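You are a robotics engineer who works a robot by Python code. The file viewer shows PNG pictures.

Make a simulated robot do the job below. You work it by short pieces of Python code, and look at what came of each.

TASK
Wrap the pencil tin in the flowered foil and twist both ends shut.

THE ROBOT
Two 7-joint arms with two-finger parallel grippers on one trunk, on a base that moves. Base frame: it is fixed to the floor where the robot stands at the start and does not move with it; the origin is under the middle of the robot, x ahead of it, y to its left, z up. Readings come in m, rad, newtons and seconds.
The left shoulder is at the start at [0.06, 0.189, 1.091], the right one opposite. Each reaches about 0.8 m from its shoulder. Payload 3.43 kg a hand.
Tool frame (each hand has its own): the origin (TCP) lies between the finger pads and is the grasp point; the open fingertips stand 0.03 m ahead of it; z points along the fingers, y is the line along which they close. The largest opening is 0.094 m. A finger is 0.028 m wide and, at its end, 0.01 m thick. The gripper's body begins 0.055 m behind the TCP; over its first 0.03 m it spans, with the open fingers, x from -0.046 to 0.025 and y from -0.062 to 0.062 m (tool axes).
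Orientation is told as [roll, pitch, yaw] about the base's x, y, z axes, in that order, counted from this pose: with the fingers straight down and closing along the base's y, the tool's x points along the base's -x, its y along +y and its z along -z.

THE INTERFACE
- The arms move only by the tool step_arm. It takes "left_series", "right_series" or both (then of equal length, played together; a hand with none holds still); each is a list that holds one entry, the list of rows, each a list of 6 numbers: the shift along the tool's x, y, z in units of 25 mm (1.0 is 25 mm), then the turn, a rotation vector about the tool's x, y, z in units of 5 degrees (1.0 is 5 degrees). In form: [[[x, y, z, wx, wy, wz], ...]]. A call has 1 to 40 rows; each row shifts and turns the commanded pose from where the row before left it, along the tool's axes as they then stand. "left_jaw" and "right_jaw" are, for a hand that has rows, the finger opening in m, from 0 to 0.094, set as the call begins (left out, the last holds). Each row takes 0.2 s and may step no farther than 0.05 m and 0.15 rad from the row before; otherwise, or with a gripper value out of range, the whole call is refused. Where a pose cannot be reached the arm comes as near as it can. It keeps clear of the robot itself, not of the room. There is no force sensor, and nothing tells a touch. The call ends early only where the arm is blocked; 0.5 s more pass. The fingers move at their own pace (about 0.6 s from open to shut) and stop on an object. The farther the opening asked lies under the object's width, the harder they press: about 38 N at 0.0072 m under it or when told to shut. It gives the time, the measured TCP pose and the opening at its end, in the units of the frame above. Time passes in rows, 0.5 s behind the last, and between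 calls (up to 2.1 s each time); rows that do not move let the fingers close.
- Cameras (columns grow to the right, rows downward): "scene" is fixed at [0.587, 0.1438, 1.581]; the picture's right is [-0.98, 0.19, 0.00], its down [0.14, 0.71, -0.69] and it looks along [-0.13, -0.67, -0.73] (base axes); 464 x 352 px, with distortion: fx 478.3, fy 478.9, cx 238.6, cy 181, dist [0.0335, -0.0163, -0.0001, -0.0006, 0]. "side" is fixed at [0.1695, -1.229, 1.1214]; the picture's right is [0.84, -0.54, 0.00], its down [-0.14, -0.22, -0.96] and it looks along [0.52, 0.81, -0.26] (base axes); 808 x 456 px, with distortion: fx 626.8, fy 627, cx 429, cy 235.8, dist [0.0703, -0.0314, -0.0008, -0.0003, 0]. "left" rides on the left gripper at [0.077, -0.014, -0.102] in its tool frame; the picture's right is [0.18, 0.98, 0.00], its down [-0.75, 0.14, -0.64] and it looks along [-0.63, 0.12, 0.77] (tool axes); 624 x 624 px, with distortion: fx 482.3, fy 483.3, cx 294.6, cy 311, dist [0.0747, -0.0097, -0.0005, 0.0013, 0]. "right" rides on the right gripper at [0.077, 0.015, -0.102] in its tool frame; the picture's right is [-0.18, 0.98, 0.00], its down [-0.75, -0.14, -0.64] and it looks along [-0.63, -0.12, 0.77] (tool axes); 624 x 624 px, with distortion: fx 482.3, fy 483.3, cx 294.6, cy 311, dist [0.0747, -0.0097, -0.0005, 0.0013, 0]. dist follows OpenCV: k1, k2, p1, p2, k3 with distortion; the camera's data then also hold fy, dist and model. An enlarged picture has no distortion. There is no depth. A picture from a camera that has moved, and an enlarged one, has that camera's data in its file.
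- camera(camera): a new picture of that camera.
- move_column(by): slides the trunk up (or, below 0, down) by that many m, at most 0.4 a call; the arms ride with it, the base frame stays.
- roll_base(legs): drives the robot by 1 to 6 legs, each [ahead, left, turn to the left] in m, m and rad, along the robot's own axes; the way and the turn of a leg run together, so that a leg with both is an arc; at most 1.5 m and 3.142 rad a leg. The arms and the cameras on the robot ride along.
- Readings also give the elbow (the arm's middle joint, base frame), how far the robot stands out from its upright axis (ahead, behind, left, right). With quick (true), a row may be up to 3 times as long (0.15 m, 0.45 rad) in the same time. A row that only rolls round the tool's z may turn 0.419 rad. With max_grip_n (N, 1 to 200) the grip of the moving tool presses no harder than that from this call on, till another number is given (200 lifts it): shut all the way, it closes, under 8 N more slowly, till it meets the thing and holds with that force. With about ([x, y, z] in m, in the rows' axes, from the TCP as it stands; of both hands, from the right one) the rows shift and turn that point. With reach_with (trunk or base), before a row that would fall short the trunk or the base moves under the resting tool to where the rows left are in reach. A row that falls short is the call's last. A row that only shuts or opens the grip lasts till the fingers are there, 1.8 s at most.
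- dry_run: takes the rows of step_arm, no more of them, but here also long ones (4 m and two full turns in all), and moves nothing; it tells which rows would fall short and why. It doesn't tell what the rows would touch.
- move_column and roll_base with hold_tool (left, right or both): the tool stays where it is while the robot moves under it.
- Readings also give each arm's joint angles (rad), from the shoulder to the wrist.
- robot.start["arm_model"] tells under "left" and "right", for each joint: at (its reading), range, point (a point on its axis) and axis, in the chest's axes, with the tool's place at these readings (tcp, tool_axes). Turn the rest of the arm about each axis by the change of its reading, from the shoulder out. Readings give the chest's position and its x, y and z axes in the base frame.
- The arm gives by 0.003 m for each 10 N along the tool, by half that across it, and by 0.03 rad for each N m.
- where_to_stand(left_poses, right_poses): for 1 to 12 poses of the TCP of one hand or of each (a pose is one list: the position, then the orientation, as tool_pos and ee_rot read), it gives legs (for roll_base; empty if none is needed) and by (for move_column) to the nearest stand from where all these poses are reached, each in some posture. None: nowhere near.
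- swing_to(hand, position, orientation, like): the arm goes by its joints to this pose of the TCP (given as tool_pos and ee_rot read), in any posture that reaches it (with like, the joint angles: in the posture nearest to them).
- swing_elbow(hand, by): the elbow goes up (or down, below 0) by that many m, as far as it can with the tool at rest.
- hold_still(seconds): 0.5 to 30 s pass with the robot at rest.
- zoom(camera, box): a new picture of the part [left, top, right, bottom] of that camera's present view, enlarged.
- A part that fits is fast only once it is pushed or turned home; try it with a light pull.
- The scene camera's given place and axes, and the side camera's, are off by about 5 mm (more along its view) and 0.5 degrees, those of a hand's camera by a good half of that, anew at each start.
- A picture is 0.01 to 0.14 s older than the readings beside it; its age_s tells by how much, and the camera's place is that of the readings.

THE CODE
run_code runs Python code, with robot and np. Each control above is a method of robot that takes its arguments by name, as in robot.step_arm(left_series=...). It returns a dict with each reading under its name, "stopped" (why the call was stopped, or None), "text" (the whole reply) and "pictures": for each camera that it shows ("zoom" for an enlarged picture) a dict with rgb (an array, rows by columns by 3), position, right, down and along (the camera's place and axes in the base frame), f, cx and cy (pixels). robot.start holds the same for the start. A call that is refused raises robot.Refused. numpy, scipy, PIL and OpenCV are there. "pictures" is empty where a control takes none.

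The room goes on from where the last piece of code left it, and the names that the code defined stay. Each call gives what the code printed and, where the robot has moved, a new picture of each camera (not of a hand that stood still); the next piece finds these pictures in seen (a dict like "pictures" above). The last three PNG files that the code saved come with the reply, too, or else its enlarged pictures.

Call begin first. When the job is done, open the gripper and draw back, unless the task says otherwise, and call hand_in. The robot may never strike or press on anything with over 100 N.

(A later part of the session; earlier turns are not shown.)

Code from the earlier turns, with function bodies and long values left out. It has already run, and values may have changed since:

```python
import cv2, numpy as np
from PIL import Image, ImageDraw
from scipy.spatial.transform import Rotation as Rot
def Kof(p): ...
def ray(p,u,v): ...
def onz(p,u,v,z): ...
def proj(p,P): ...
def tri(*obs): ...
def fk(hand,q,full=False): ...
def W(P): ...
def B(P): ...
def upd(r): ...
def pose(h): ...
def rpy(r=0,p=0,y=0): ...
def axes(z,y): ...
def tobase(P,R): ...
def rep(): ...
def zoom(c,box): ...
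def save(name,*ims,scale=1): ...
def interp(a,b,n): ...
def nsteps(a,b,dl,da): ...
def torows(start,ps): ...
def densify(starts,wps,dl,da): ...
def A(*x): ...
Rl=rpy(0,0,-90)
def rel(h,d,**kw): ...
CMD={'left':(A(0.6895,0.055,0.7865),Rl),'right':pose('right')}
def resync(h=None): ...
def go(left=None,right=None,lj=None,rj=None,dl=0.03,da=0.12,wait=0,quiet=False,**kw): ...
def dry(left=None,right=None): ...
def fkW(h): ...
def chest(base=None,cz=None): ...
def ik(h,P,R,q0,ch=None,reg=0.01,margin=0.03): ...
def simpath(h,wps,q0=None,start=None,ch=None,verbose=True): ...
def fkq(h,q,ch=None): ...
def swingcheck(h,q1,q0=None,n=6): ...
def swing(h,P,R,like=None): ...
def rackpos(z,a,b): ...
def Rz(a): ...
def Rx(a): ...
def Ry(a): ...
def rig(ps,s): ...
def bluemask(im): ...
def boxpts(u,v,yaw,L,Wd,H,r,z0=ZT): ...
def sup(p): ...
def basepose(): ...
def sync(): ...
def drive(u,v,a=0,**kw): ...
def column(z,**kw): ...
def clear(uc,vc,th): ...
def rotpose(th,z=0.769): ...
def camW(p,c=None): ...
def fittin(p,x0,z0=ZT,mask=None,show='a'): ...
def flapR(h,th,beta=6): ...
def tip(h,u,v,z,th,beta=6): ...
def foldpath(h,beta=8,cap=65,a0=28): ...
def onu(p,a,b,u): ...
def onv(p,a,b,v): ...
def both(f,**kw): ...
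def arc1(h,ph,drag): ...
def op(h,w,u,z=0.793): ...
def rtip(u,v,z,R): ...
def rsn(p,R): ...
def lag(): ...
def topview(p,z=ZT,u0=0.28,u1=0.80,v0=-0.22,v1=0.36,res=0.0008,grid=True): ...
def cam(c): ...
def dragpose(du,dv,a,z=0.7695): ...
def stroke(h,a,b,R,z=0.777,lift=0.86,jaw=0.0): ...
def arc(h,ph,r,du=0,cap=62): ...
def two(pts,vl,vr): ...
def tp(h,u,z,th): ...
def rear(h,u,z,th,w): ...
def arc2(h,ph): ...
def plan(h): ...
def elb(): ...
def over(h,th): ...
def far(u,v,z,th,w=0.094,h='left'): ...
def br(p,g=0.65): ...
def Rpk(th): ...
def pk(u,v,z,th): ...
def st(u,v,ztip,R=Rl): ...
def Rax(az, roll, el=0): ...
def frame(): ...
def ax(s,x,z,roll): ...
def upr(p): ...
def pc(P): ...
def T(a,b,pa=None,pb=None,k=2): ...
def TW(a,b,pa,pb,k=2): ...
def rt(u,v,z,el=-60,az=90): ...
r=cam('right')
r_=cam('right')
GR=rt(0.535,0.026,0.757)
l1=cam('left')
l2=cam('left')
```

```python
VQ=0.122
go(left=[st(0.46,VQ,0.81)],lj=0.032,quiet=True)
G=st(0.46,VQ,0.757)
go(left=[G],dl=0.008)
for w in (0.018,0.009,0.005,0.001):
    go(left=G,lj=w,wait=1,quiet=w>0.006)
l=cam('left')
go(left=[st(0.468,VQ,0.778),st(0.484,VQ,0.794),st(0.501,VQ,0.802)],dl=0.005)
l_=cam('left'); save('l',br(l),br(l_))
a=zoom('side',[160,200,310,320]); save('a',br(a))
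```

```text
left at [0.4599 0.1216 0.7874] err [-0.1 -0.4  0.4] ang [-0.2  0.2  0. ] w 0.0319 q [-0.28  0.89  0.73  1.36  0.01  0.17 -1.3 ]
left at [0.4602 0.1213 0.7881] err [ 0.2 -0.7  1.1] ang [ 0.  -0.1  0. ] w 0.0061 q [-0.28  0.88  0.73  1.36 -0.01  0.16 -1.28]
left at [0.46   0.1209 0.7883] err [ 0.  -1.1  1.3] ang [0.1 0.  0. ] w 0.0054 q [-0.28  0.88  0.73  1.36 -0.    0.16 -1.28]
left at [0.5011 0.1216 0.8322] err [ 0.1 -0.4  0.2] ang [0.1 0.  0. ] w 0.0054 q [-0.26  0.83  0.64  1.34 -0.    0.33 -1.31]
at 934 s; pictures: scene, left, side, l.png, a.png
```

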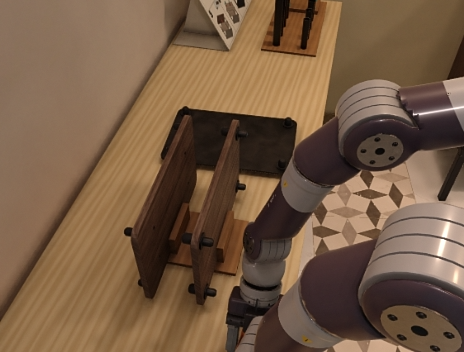

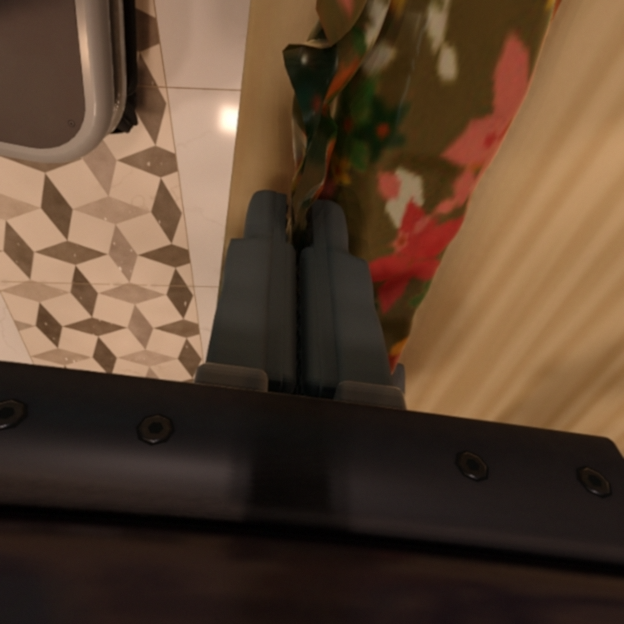

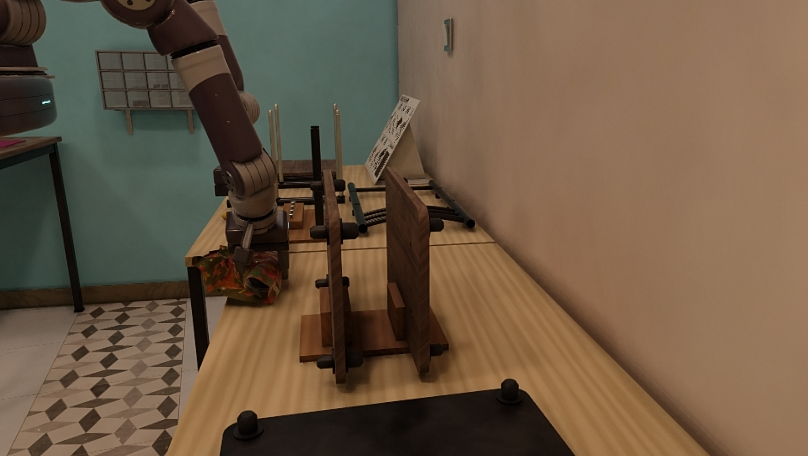

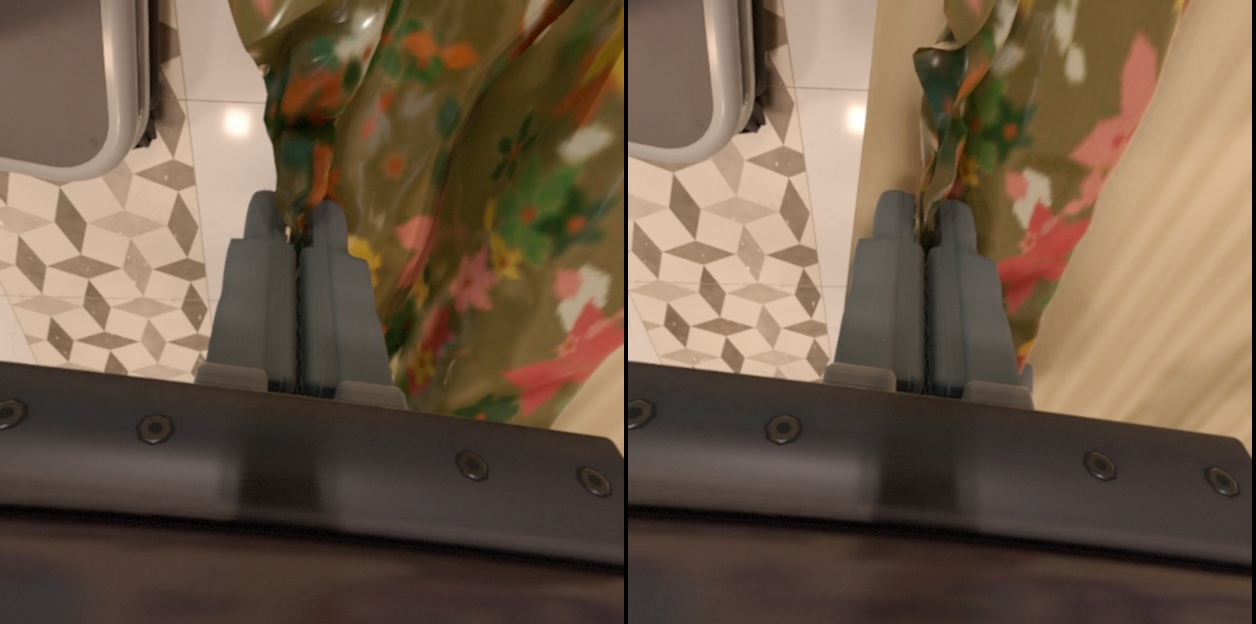

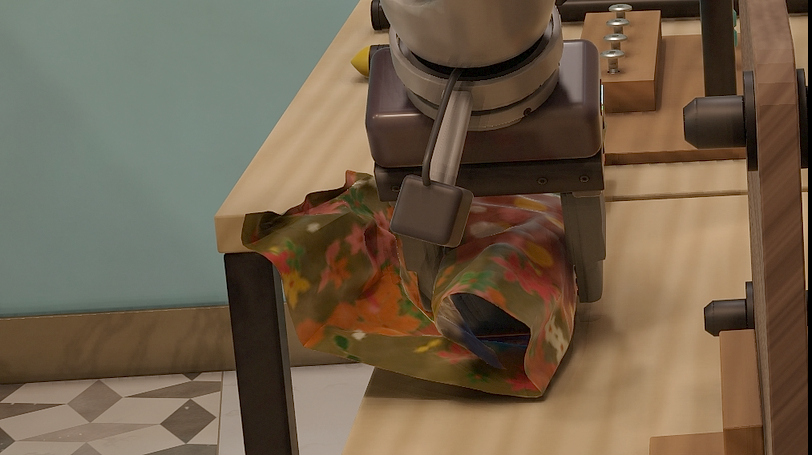

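```python
print(fkW('left')); print(fkW('right'))
s1=zoom('side',[160,200,310,320]); s2=cam('scene'); l=cam('left'); r=cam('right')
save('a.png',s1); save('b.png',s2,scale=2); save('c.png',br(l,1.3),br(r,1.3))
import inspect
```

```text
(array([0.5024, 0.121 , 0.8333]), array([[ 0.0005,  1.    ,  0.0031],
       [ 1.    , -0.0004, -0.0013],
       [-0.0013,  0.0031, -1.    ]]))
(array([0.5359, 0.0109, 0.7849]), array([[ 0.0024, -1.    ,  0.0015],
       [-0.8649, -0.0013,  0.502 ],
       [-0.502 , -0.0025, -0.8649]]))
at 937 s; pictures: a.png.png, b.png.png, c.png.png
```

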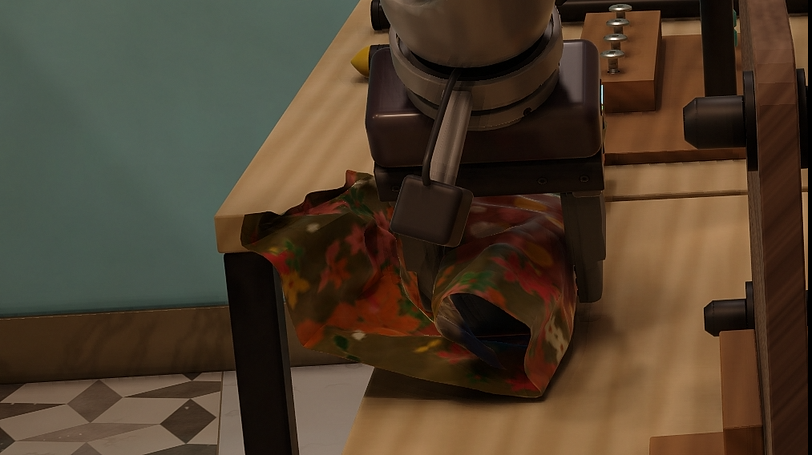

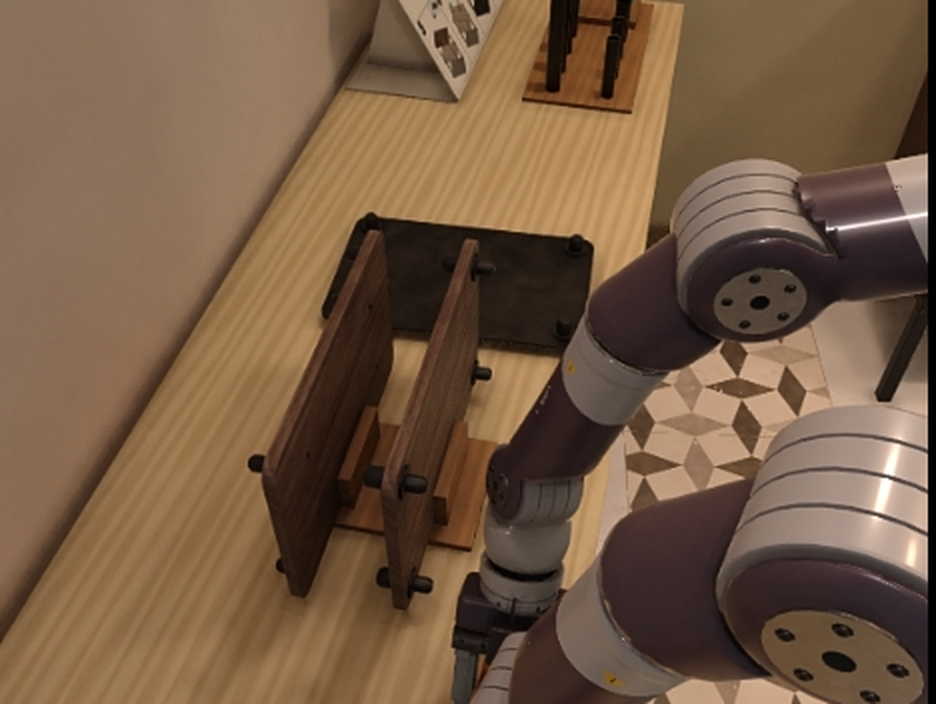

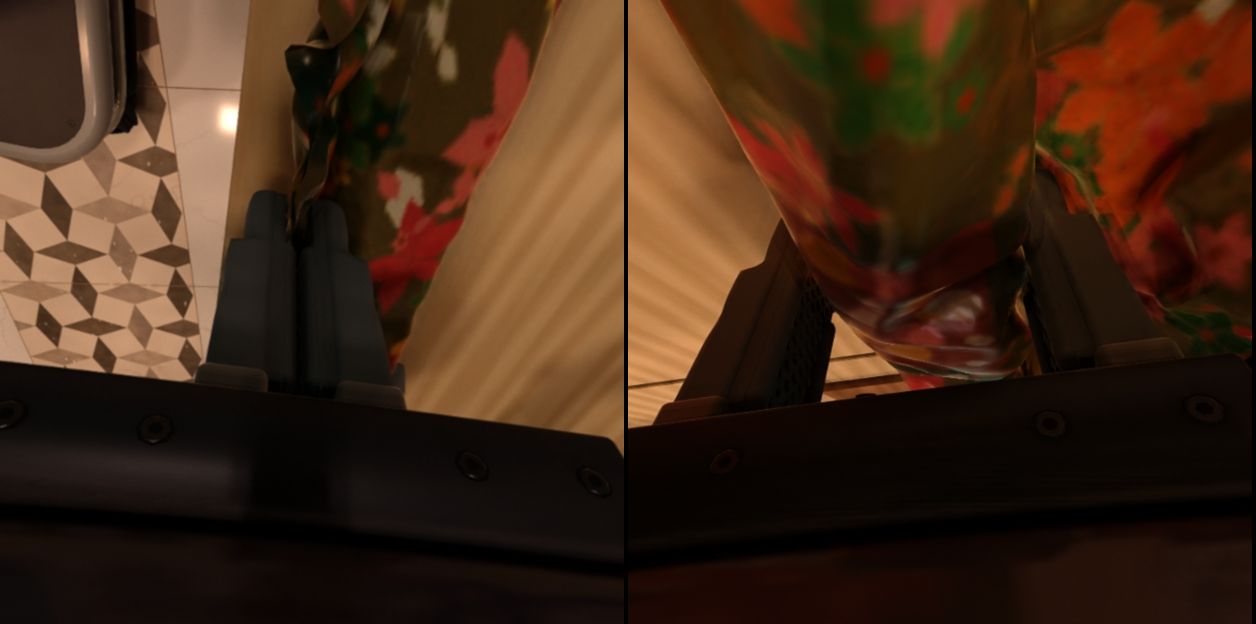

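```python
def stt(u,v,z,tilt):
    # tilt>0: hand body leans toward +u (fingers point toward -u)
    R=Rot.from_rotvec([0,np.radians(tilt),0]).as_matrix()@Rl
    return (A(u,v,z)-0.03*R[:,2],R)
print(stt(0.52,0.122,0.798,25))
wps=[stt(0.509,0.122,0.803,5),stt(0.517,0.122,0.801,15),stt(0.523,0.122,0.798,25)]
simpath('left',wps)
go(left=wps,dl=0.005,da=0.05)
s1=zoom('side',[160,200,310,320]); l=cam('left'); r=cam('right')
save('a',br(s1)); save('c',br(l),br(r))
```

```text
(array([0.5327, 0.122 , 0.8252]), array([[-0.    ,  0.9063, -0.4226],
       [ 1.    ,  0.    ,  0.    ],
       [ 0.    , -0.4226, -0.9063]]))
  [0.512 0.122 0.833] q [-0.24  0.91  0.57  1.25  0.04  0.49 -1.37] err 0.0001
  [0.525 0.122 0.83 ] q [-0.21  1.1   0.43  1.06  0.07  0.81 -1.41] err 0.0
  [0.536 0.122 0.825] q [-0.2   1.4  -0.06  1.25  0.1   0.93 -1.45] err 0.021
!! left hand out of reach, approached as far as the arm can row 11 (row 11: joint 6 at its end (1 is at the shoulder); short by 0.003 m and 0.035 rad)
left at [0.532  0.1222 0.8259] err [-3.7  0.2  0.7] ang [-0.2 -4.1 -0.1] w 0.0054 q [-0.2   1.45 -0.02  1.12  0.09  0.95 -1.44]
Traceback (most recent call last):
  File "code199", line 8, in <module>
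    go(left=wps,dl=0.005,da=0.05)
    ~~^^^^^^^^^^^^^^^^^^^^^^^^^^^
  File "code13", line 26, in go
    if bad: raise RuntimeError('move fell short')
            ^^^^^^^^^^^^^^^^^^^^^^^^^^^^^^^^^^^^^
RuntimeError: move fell short
at 942 s; pictures: scene, left, side
```

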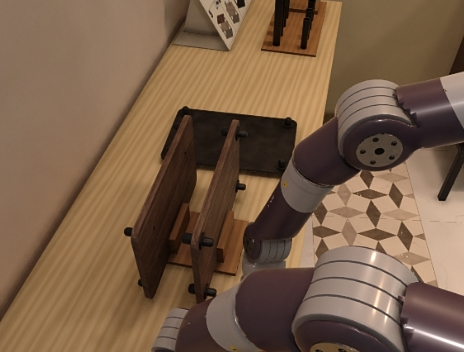

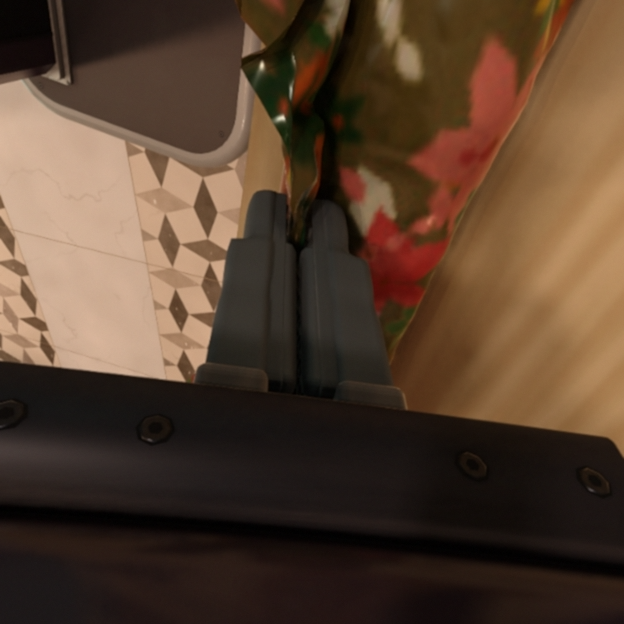

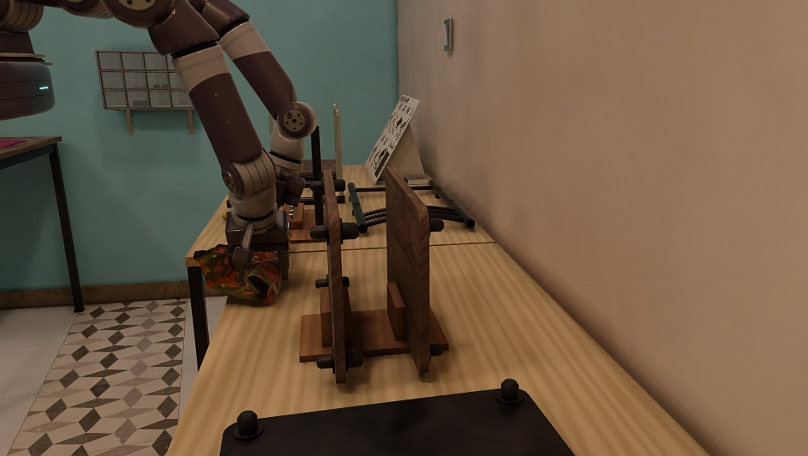

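```python
go(left=[stt(0.525,0.122,0.796,12),stt(0.527,0.122,0.795,5)],dl=0.004,da=0.04)
l0=cam('left')
go(left=[stt(0.531,0.122,0.795,0)],lj=0.015,dl=0.004,da=0.04,wait=2)
go(left=[stt(0.542,0.122,0.795,0)],lj=0.04,dl=0.004,wait=2)
l1=cam('left')
go(left=[stt(0.575,0.122,0.7945,0)],dl=0.005)
s1=zoom('side',[160,200,310,320]); l=cam('left'); r=cam('right')
save('a',br(s1)); save('c',br(l0),br(l1),br(l))
```

```text
left at [0.5293 0.1212 0.8274] err [-0.3 -0.8  2.5] ang [ 0.   0.4 -0.1] w 0.0054 q [-0.23  1.24  0.11  1.42  0.04  0.46 -1.38]
left at [0.5297 0.1218 0.8261] err [-1.3 -0.2  1.1] ang [ 0.1  0.3 -0.1] w 0.0145 q [-0.24  1.19  0.15  1.48 -0.    0.32 -1.33]
left at [0.5417 0.1203 0.8264] err [-0.3 -1.7  1.4] ang [0.1 0.5 0.1] w 0.0397 q [-0.23  1.22  0.13  1.43 -0.    0.36 -1.33]
left at [0.5748 0.1209 0.8257] err [-0.2 -1.1  1.2] ang [ 0.1  0.6 -0. ] w 0.0398 q [-0.22  1.31  0.07  1.28 -0.    0.49 -1.35]
at 950 s; pictures: scene, left, side, a.png, c.png
```

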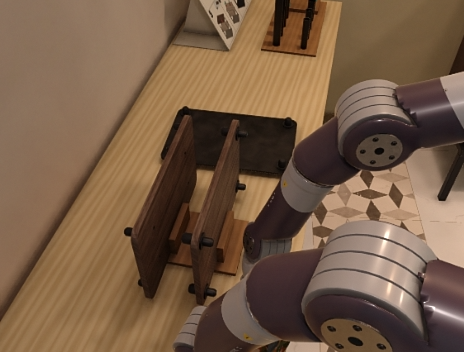

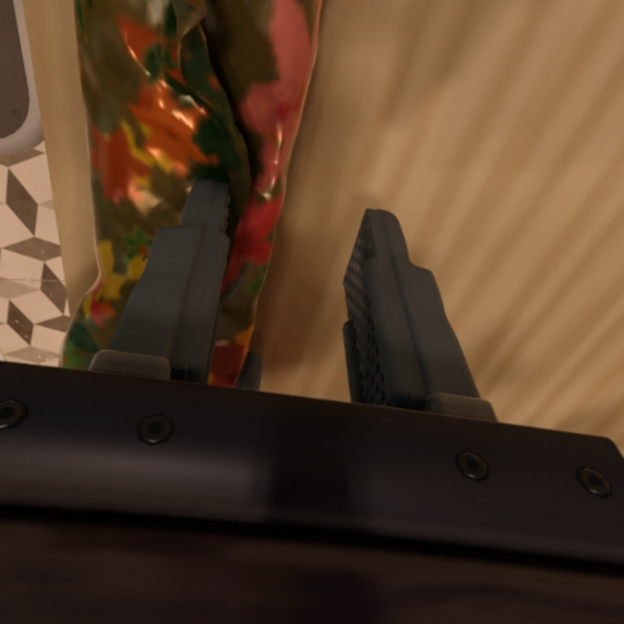

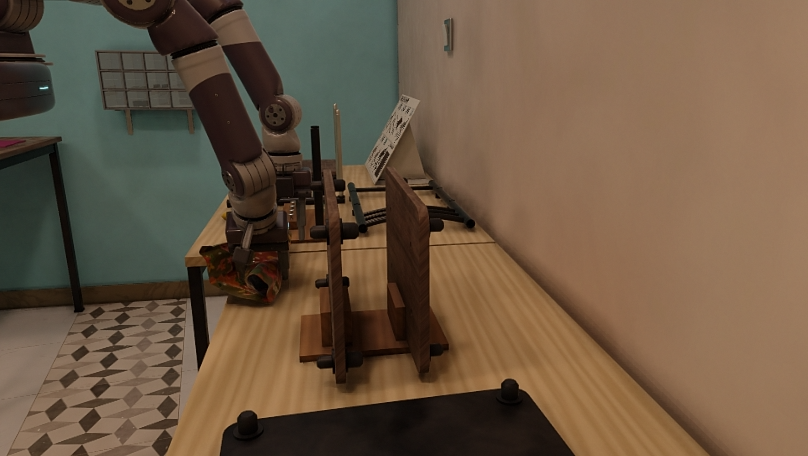

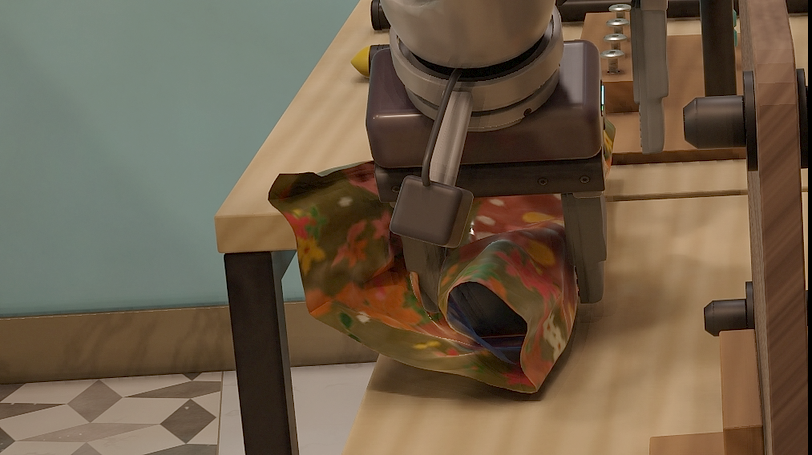

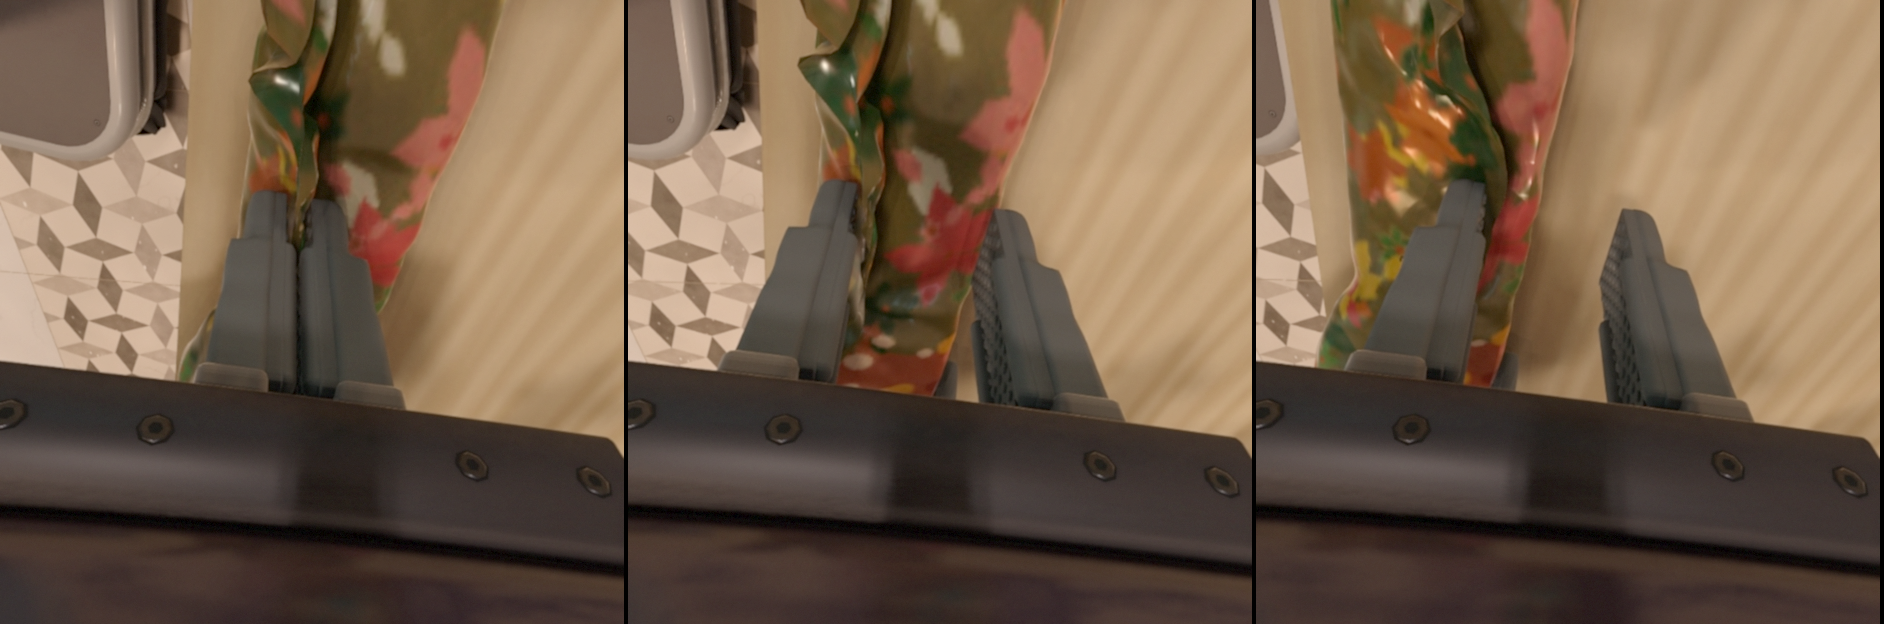

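```python
go(left=[stt(0.575,0.122,0.7905,0)],dl=0.002,wait=2)
go(left=[stt(0.575,0.122,0.81,0)],dl=0.005)
l0=cam('left')
go(left=[stt(0.56,0.122,0.85,0)],dl=0.01,lj=0.08)
l1=cam('left')
go(left=[stt(0.52,0.14,0.90,0)],dl=0.02)
s1=zoom('side',[160,200,310,320]); l=cam('left'); r=cam('right')
save('a',br(s1)); save('c',br(l0),br(l1),br(l))
```

```text
left at [0.5739 0.1218 0.8206] err [-1.1 -0.2  0.1] ang [ 0.1  0.3 -0. ] w 0.0397 q [-0.22  1.32  0.07  1.28 -0.    0.48 -1.35]
left at [0.5747 0.1217 0.8399] err [-0.3 -0.3 -0.1] ang [ 0.1  0.3 -0. ] w 0.0397 q [-0.22  1.26  0.08  1.32 -0.    0.49 -1.35]
left at [0.5599 0.1205 0.8795] err [-0.1 -1.5 -0.5] ang [ 0.1  0.3 -0. ] w 0.0799 q [-0.22  1.11  0.1   1.45 -0.    0.48 -1.34]
left at [0.5202 0.1398 0.93  ] err [ 0.2 -0.2  0. ] ang [ 0.1  0.2 -0. ] w 0.0799 q [-0.2   0.87  0.16  1.71 -0.    0.4  -1.36]
at 957 s; pictures: scene, left, side, a.png, c.png
```

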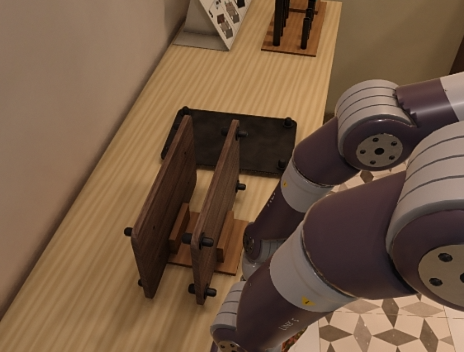

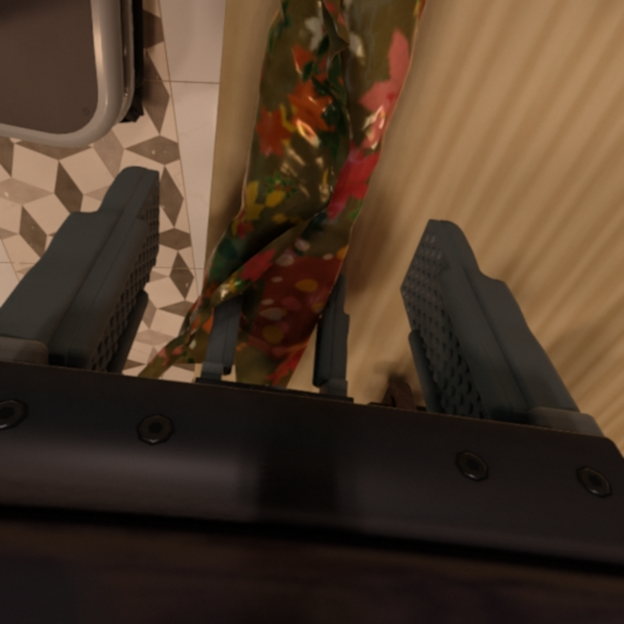

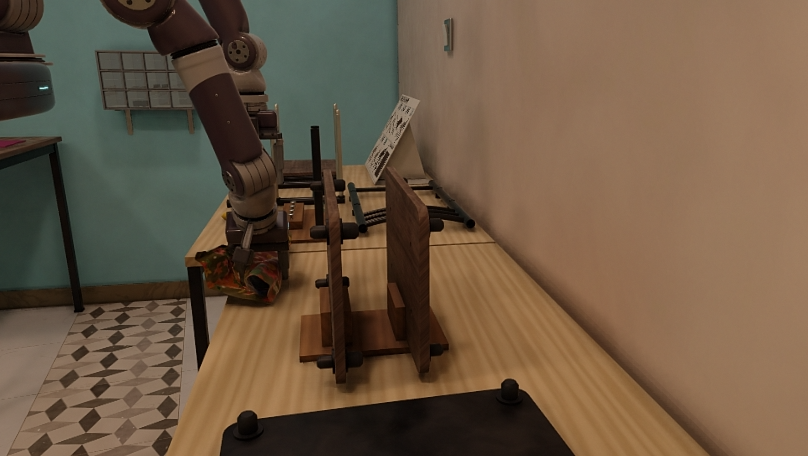

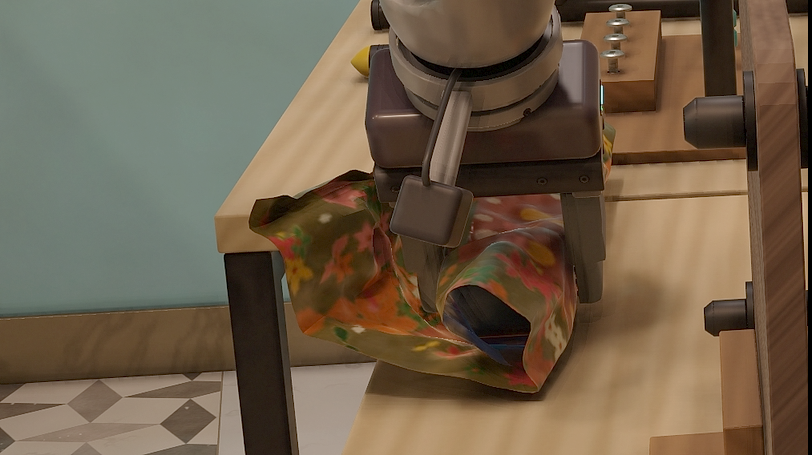

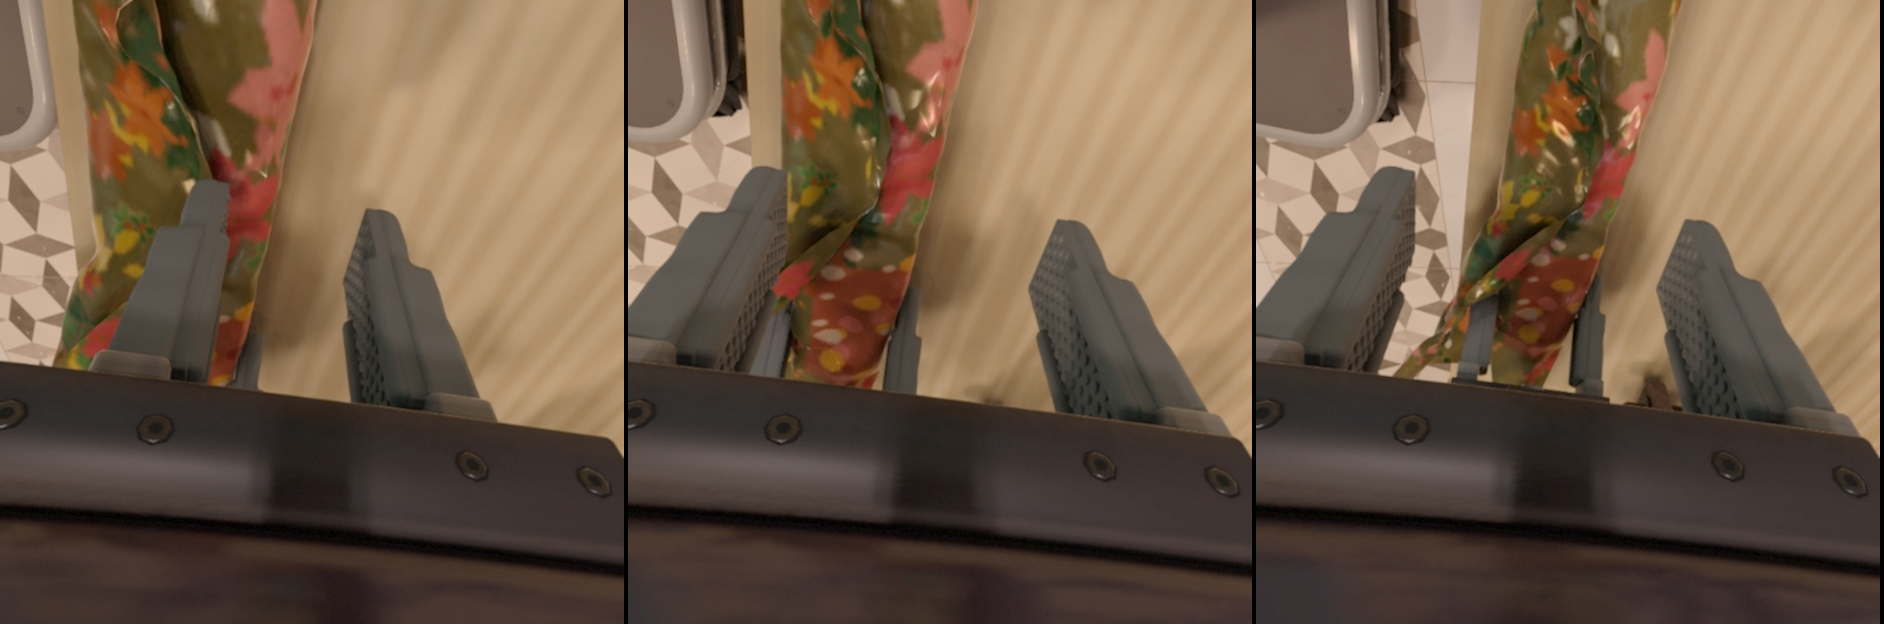

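```python
go(left=[stt(0.50,0.18,0.91,0)],dl=0.02,lj=0.094)
l1=cam('left')
go(left=[stt(0.56,0.18,0.91,0)],dl=0.02)
l2=cam('left')
save('c',br(l1),br(l2),scale=1.5)
```

```text
left at [0.5    0.1791 0.9406] err [ 0.  -0.9  0.6] ang [ 0.1  0.4 -0.1] w 0.0937 q [-0.11  0.77  0.2   1.82  0.    0.37 -1.46]
left at [0.5616 0.1778 0.9406] err [ 1.6 -2.2  0.6] ang [0.2 0.6 0. ] w 0.0937 q [-0.1   0.89  0.12  1.58 -0.    0.56 -1.47]
at 961 s; pictures: scene, left, side, c.png
```

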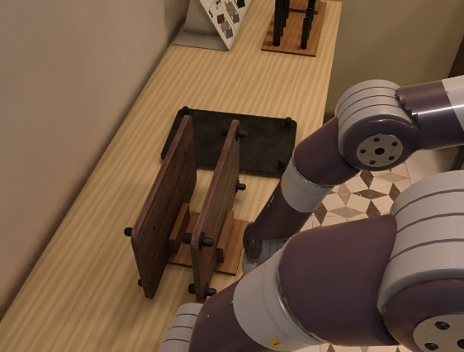

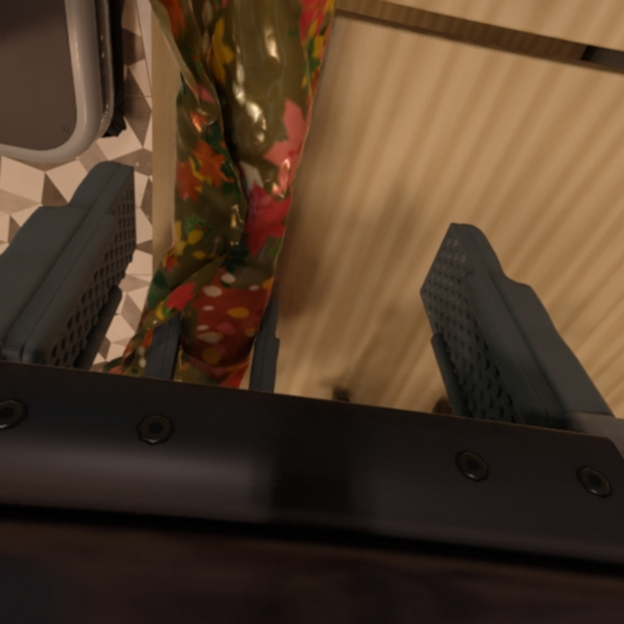

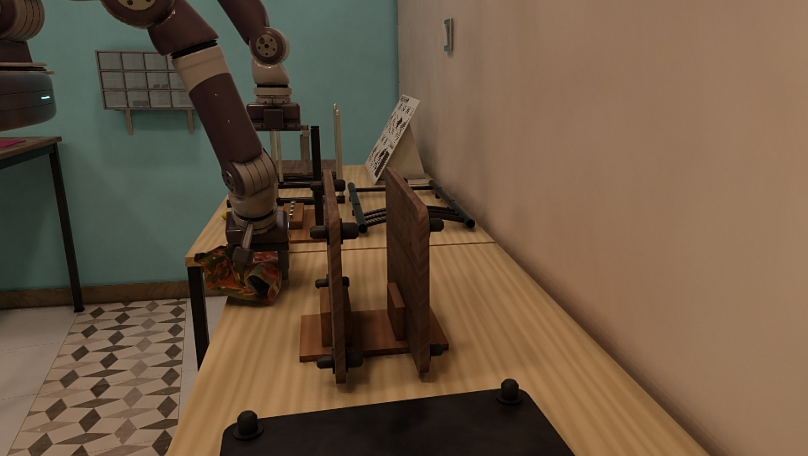

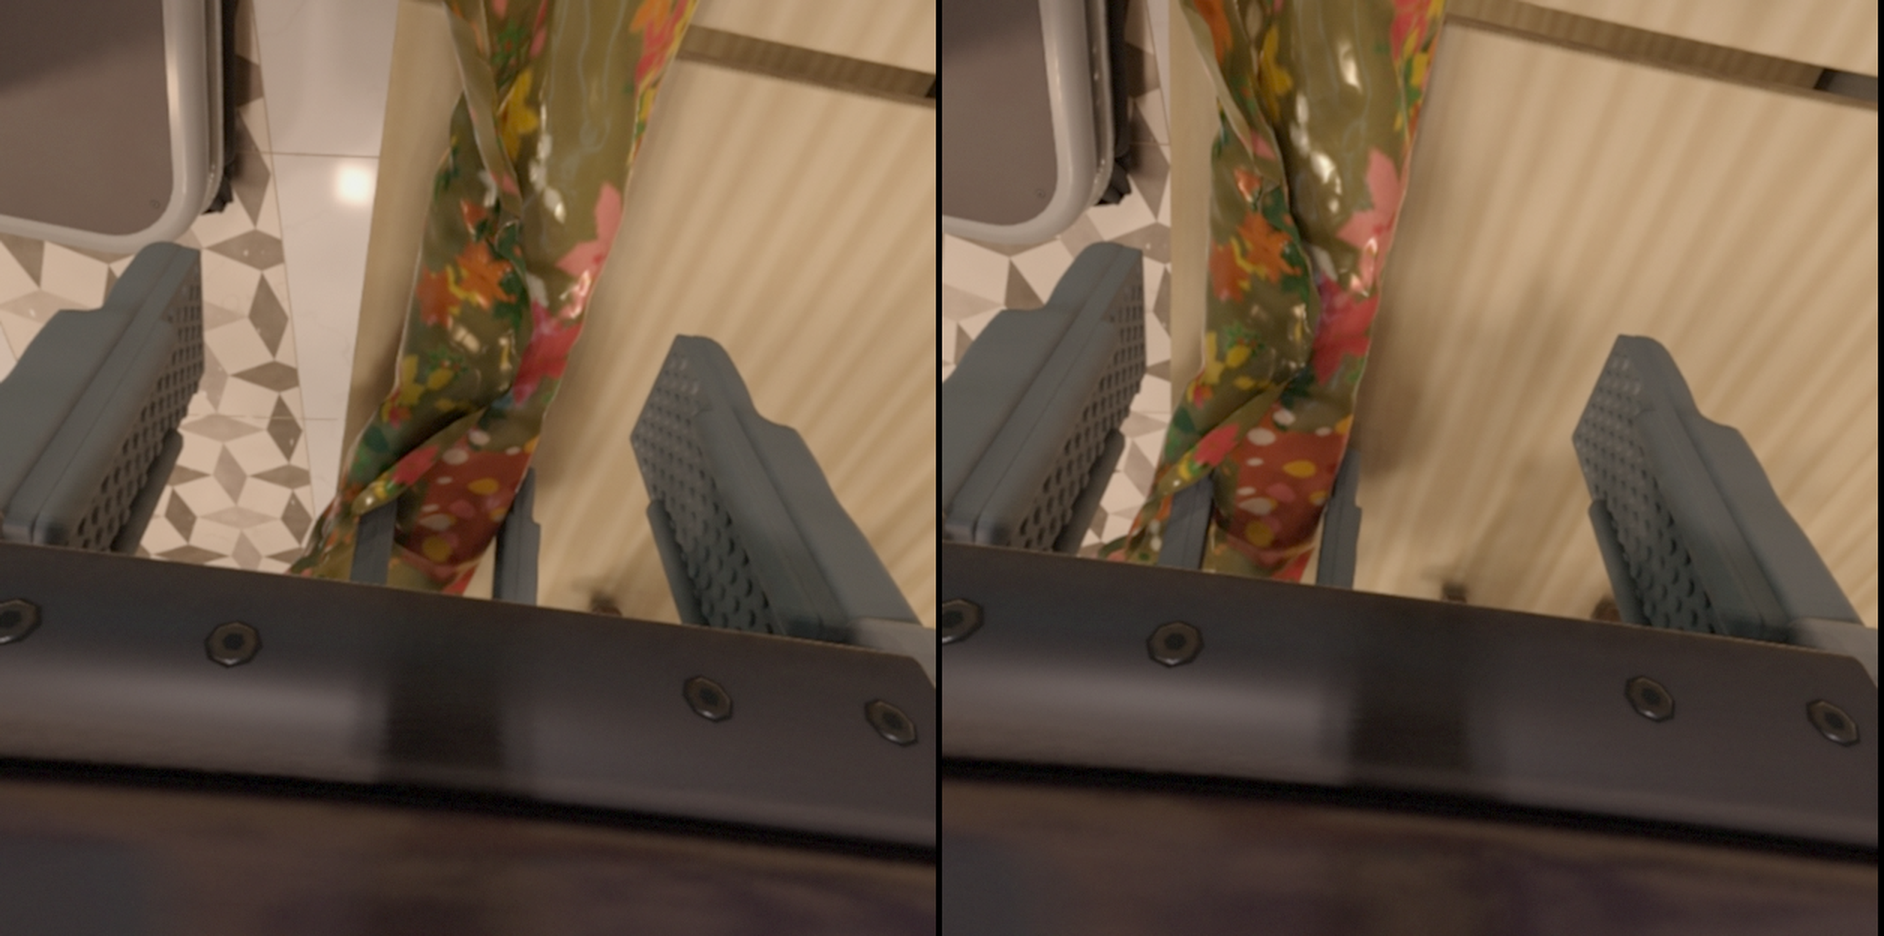

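```python
go(left=[stt(0.46,0.26,0.91,0)],dl=0.02)
l1=cam('left')
go(left=[stt(0.53,0.26,0.91,0)],dl=0.02)
l2=cam('left')
save('c',br(l1),br(l2),scale=1.5)
```

```text
left at [0.4596 0.2586 0.9412] err [-0.4 -1.4  1.2] ang [0.1 0.3 0.1] w 0.0937 q [ 0.1   0.62  0.28  1.96 -0.    0.29 -1.67]
left at [0.5304 0.2587 0.9393] err [ 0.4 -1.3 -0.7] ang [ 0.1  0.7 -0. ] w 0.0937 q [ 0.09  0.78  0.19  1.69 -0.    0.49 -1.65]
at 966 s; pictures: scene, left, side, c.png
```

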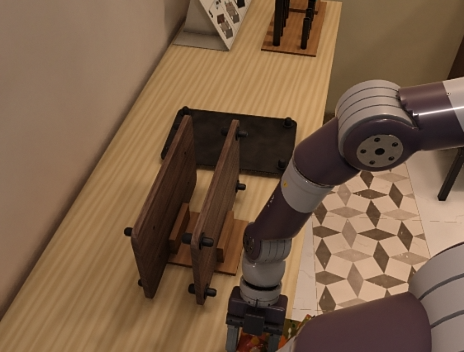

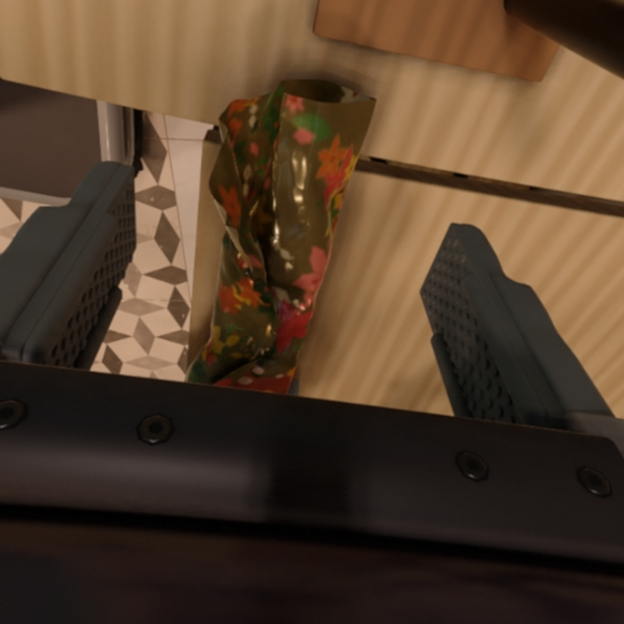

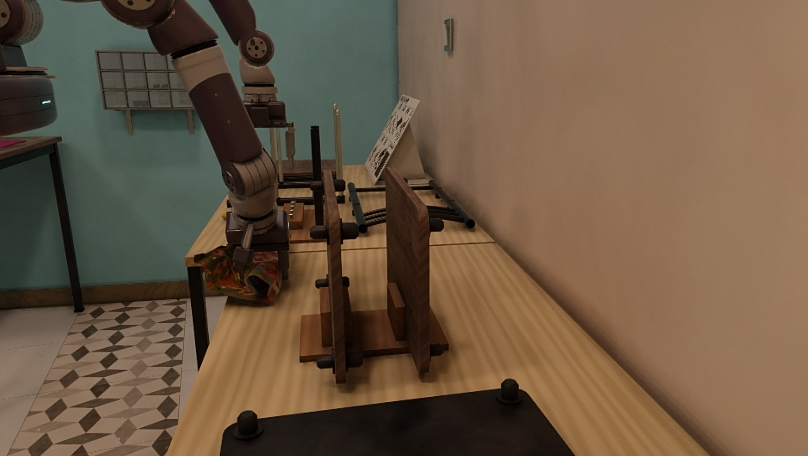

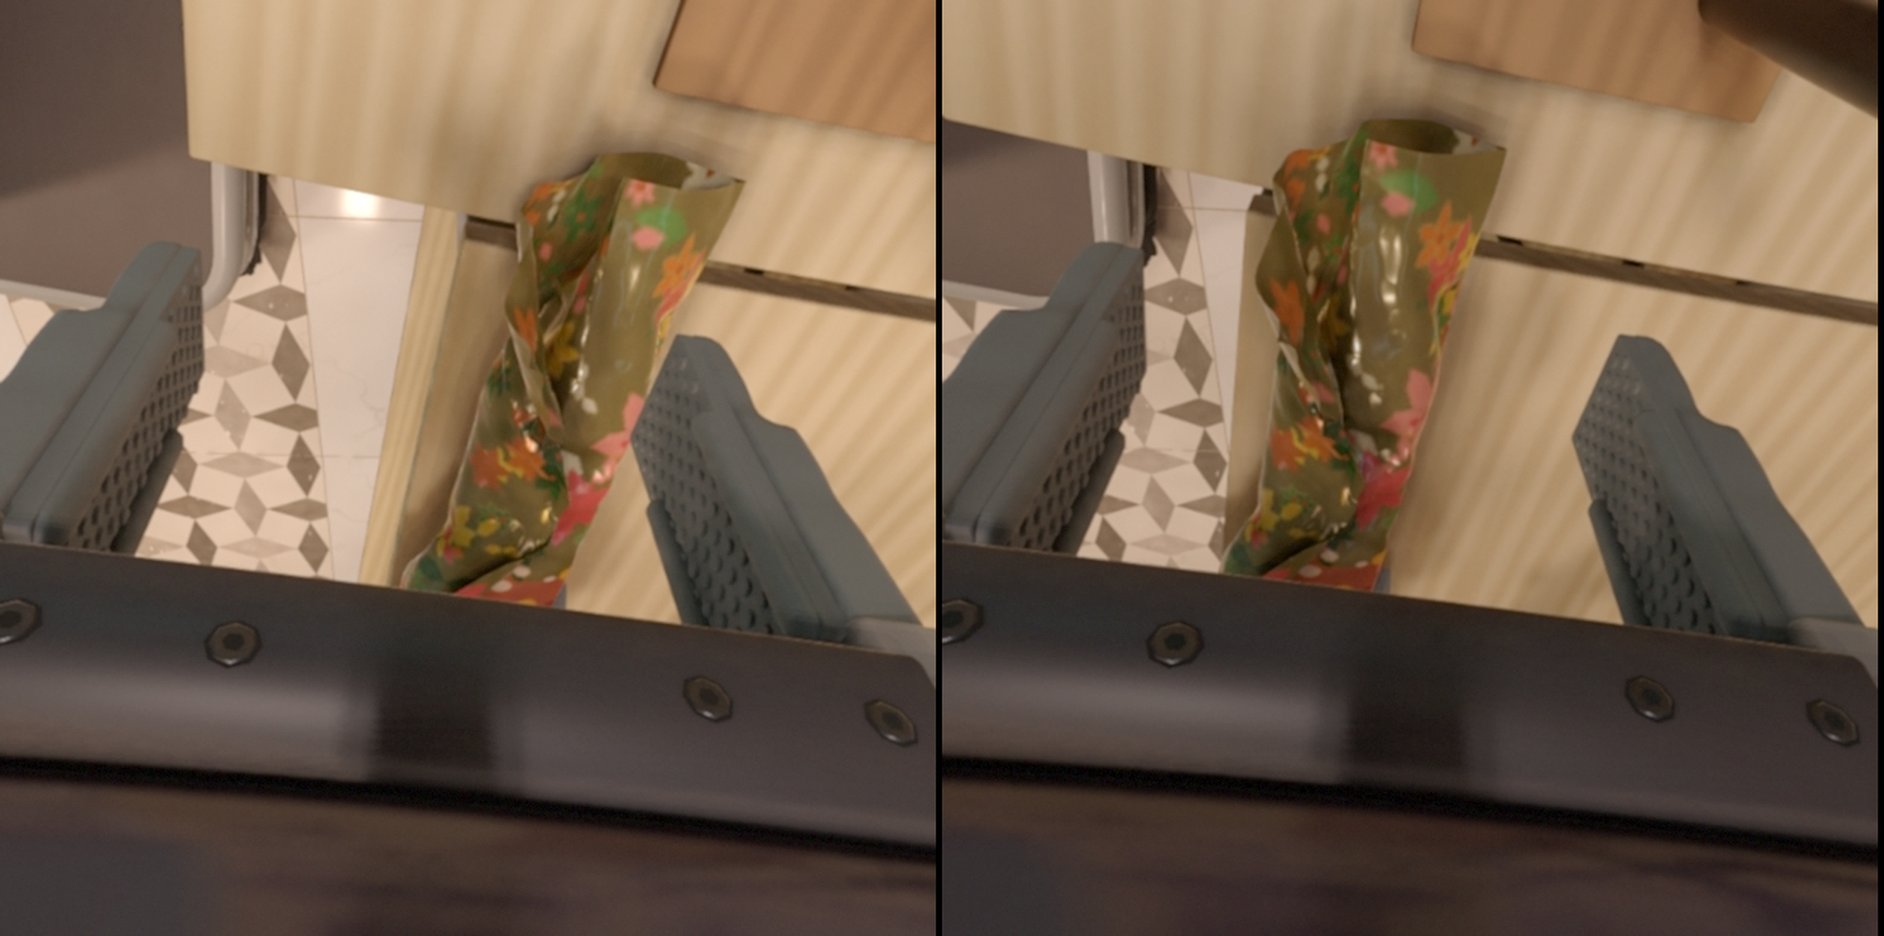

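```python
def crop(p,x0,y0,x1,y1,k=4,g=0.65):
    im=Image.fromarray(br(p,g)[y0:y1,x0:x1]).resize(((x1-x0)*k,(y1-y0)*k),Image.BICUBIC); return np.array(im)
save('c',crop(l1,300,80,500,330),crop(l2,180,60,380,310))
```

```text
at 966 s; pictures: c.png
```

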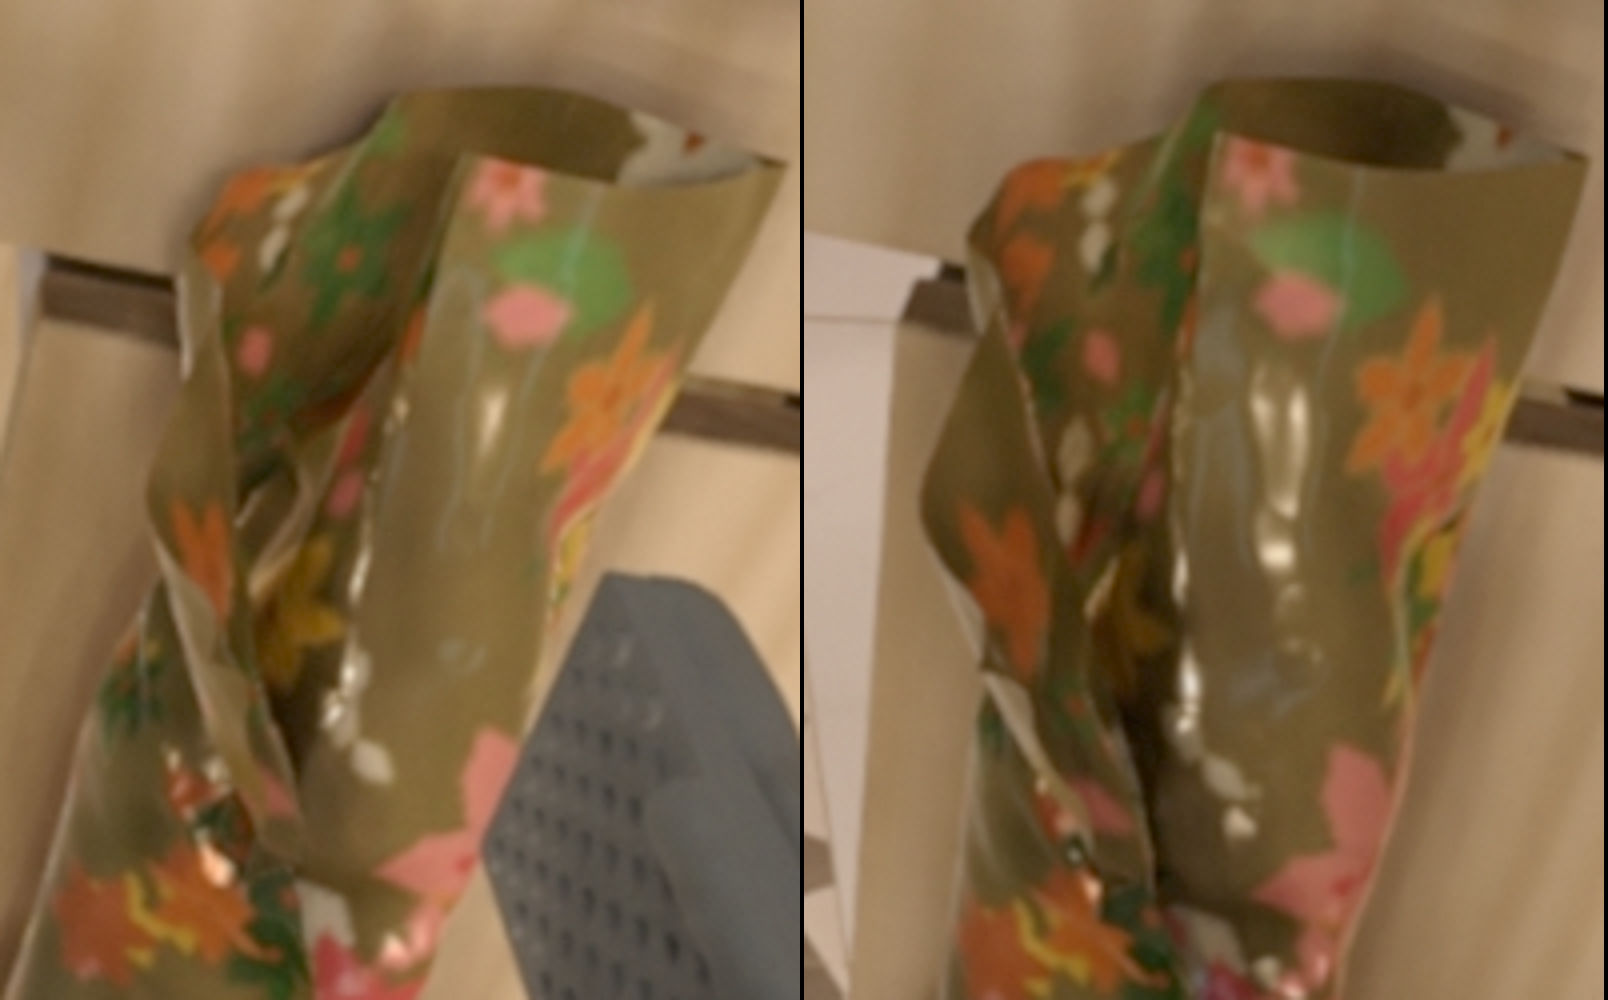

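```python
def TC(a,b,oa,ob,pa,pb,k=4,w=804):
    return TW((oa[0]+a[0]/k,oa[1]+a[1]/k),(ob[0]+(b[0]-w)/k,ob[1]+b[1]/k),pa,pb,k=1)
for n,a,b in [('corner',(220,285),(1000,283)),('kink',(148,497),(920,500)),('orange',(205,560),(1010,570)),('pinkedge',(280,800),(1105,808)),('rimlow',(190,243),(968,243)),('rimlow2',(235,170),(1025,160)),('bottomrim',(400,95),(1205,88)),('innertop',(465,152),(1218,132)),('innerfar',(788,163),(1588,158)),('pinkflower',(527,315),(1297,305)),('orange2',(200,890),(1075,920)),('white',(370,762),(1238,822))]:
    print(n,TC(a,b,(300,80),(180,60),l1,l2))
```

```text
corner (array([0.5  , 0.242, 0.779]), array([0.0008, 0.0008]))
kink (array([0.494, 0.22 , 0.801]), array([0.0008, 0.0008]))
orange (array([0.506, 0.207, 0.792]), array([0.0007, 0.0007]))
pinkedge (array([0.524, 0.179, 0.806]), array([0.0002, 0.0002]))
rimlow (array([0.495, 0.245, 0.776]), array([0.0011, 0.0011]))
rimlow2 (array([0.5  , 0.252, 0.764]), array([0.0004, 0.0004]))
bottomrim (array([0.523, 0.262, 0.751]), array([0.0005, 0.0005]))
innertop (array([0.525, 0.266, 0.784]), array([0.0002, 0.0002]))
innerfar (array([0.575, 0.266, 0.763]), array([0.0002, 0.0002]))
pinkflower (array([0.538, 0.25 , 0.791]), array([0.0002, 0.0002]))
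orange2 (array([0.523, 0.145, 0.787]), array([0.0007, 0.0007]))
white (array([0.546, 0.167, 0.78 ]), array([0.0034, 0.0034]))
at 966 s; pictures: none, as the robot has not moved
```

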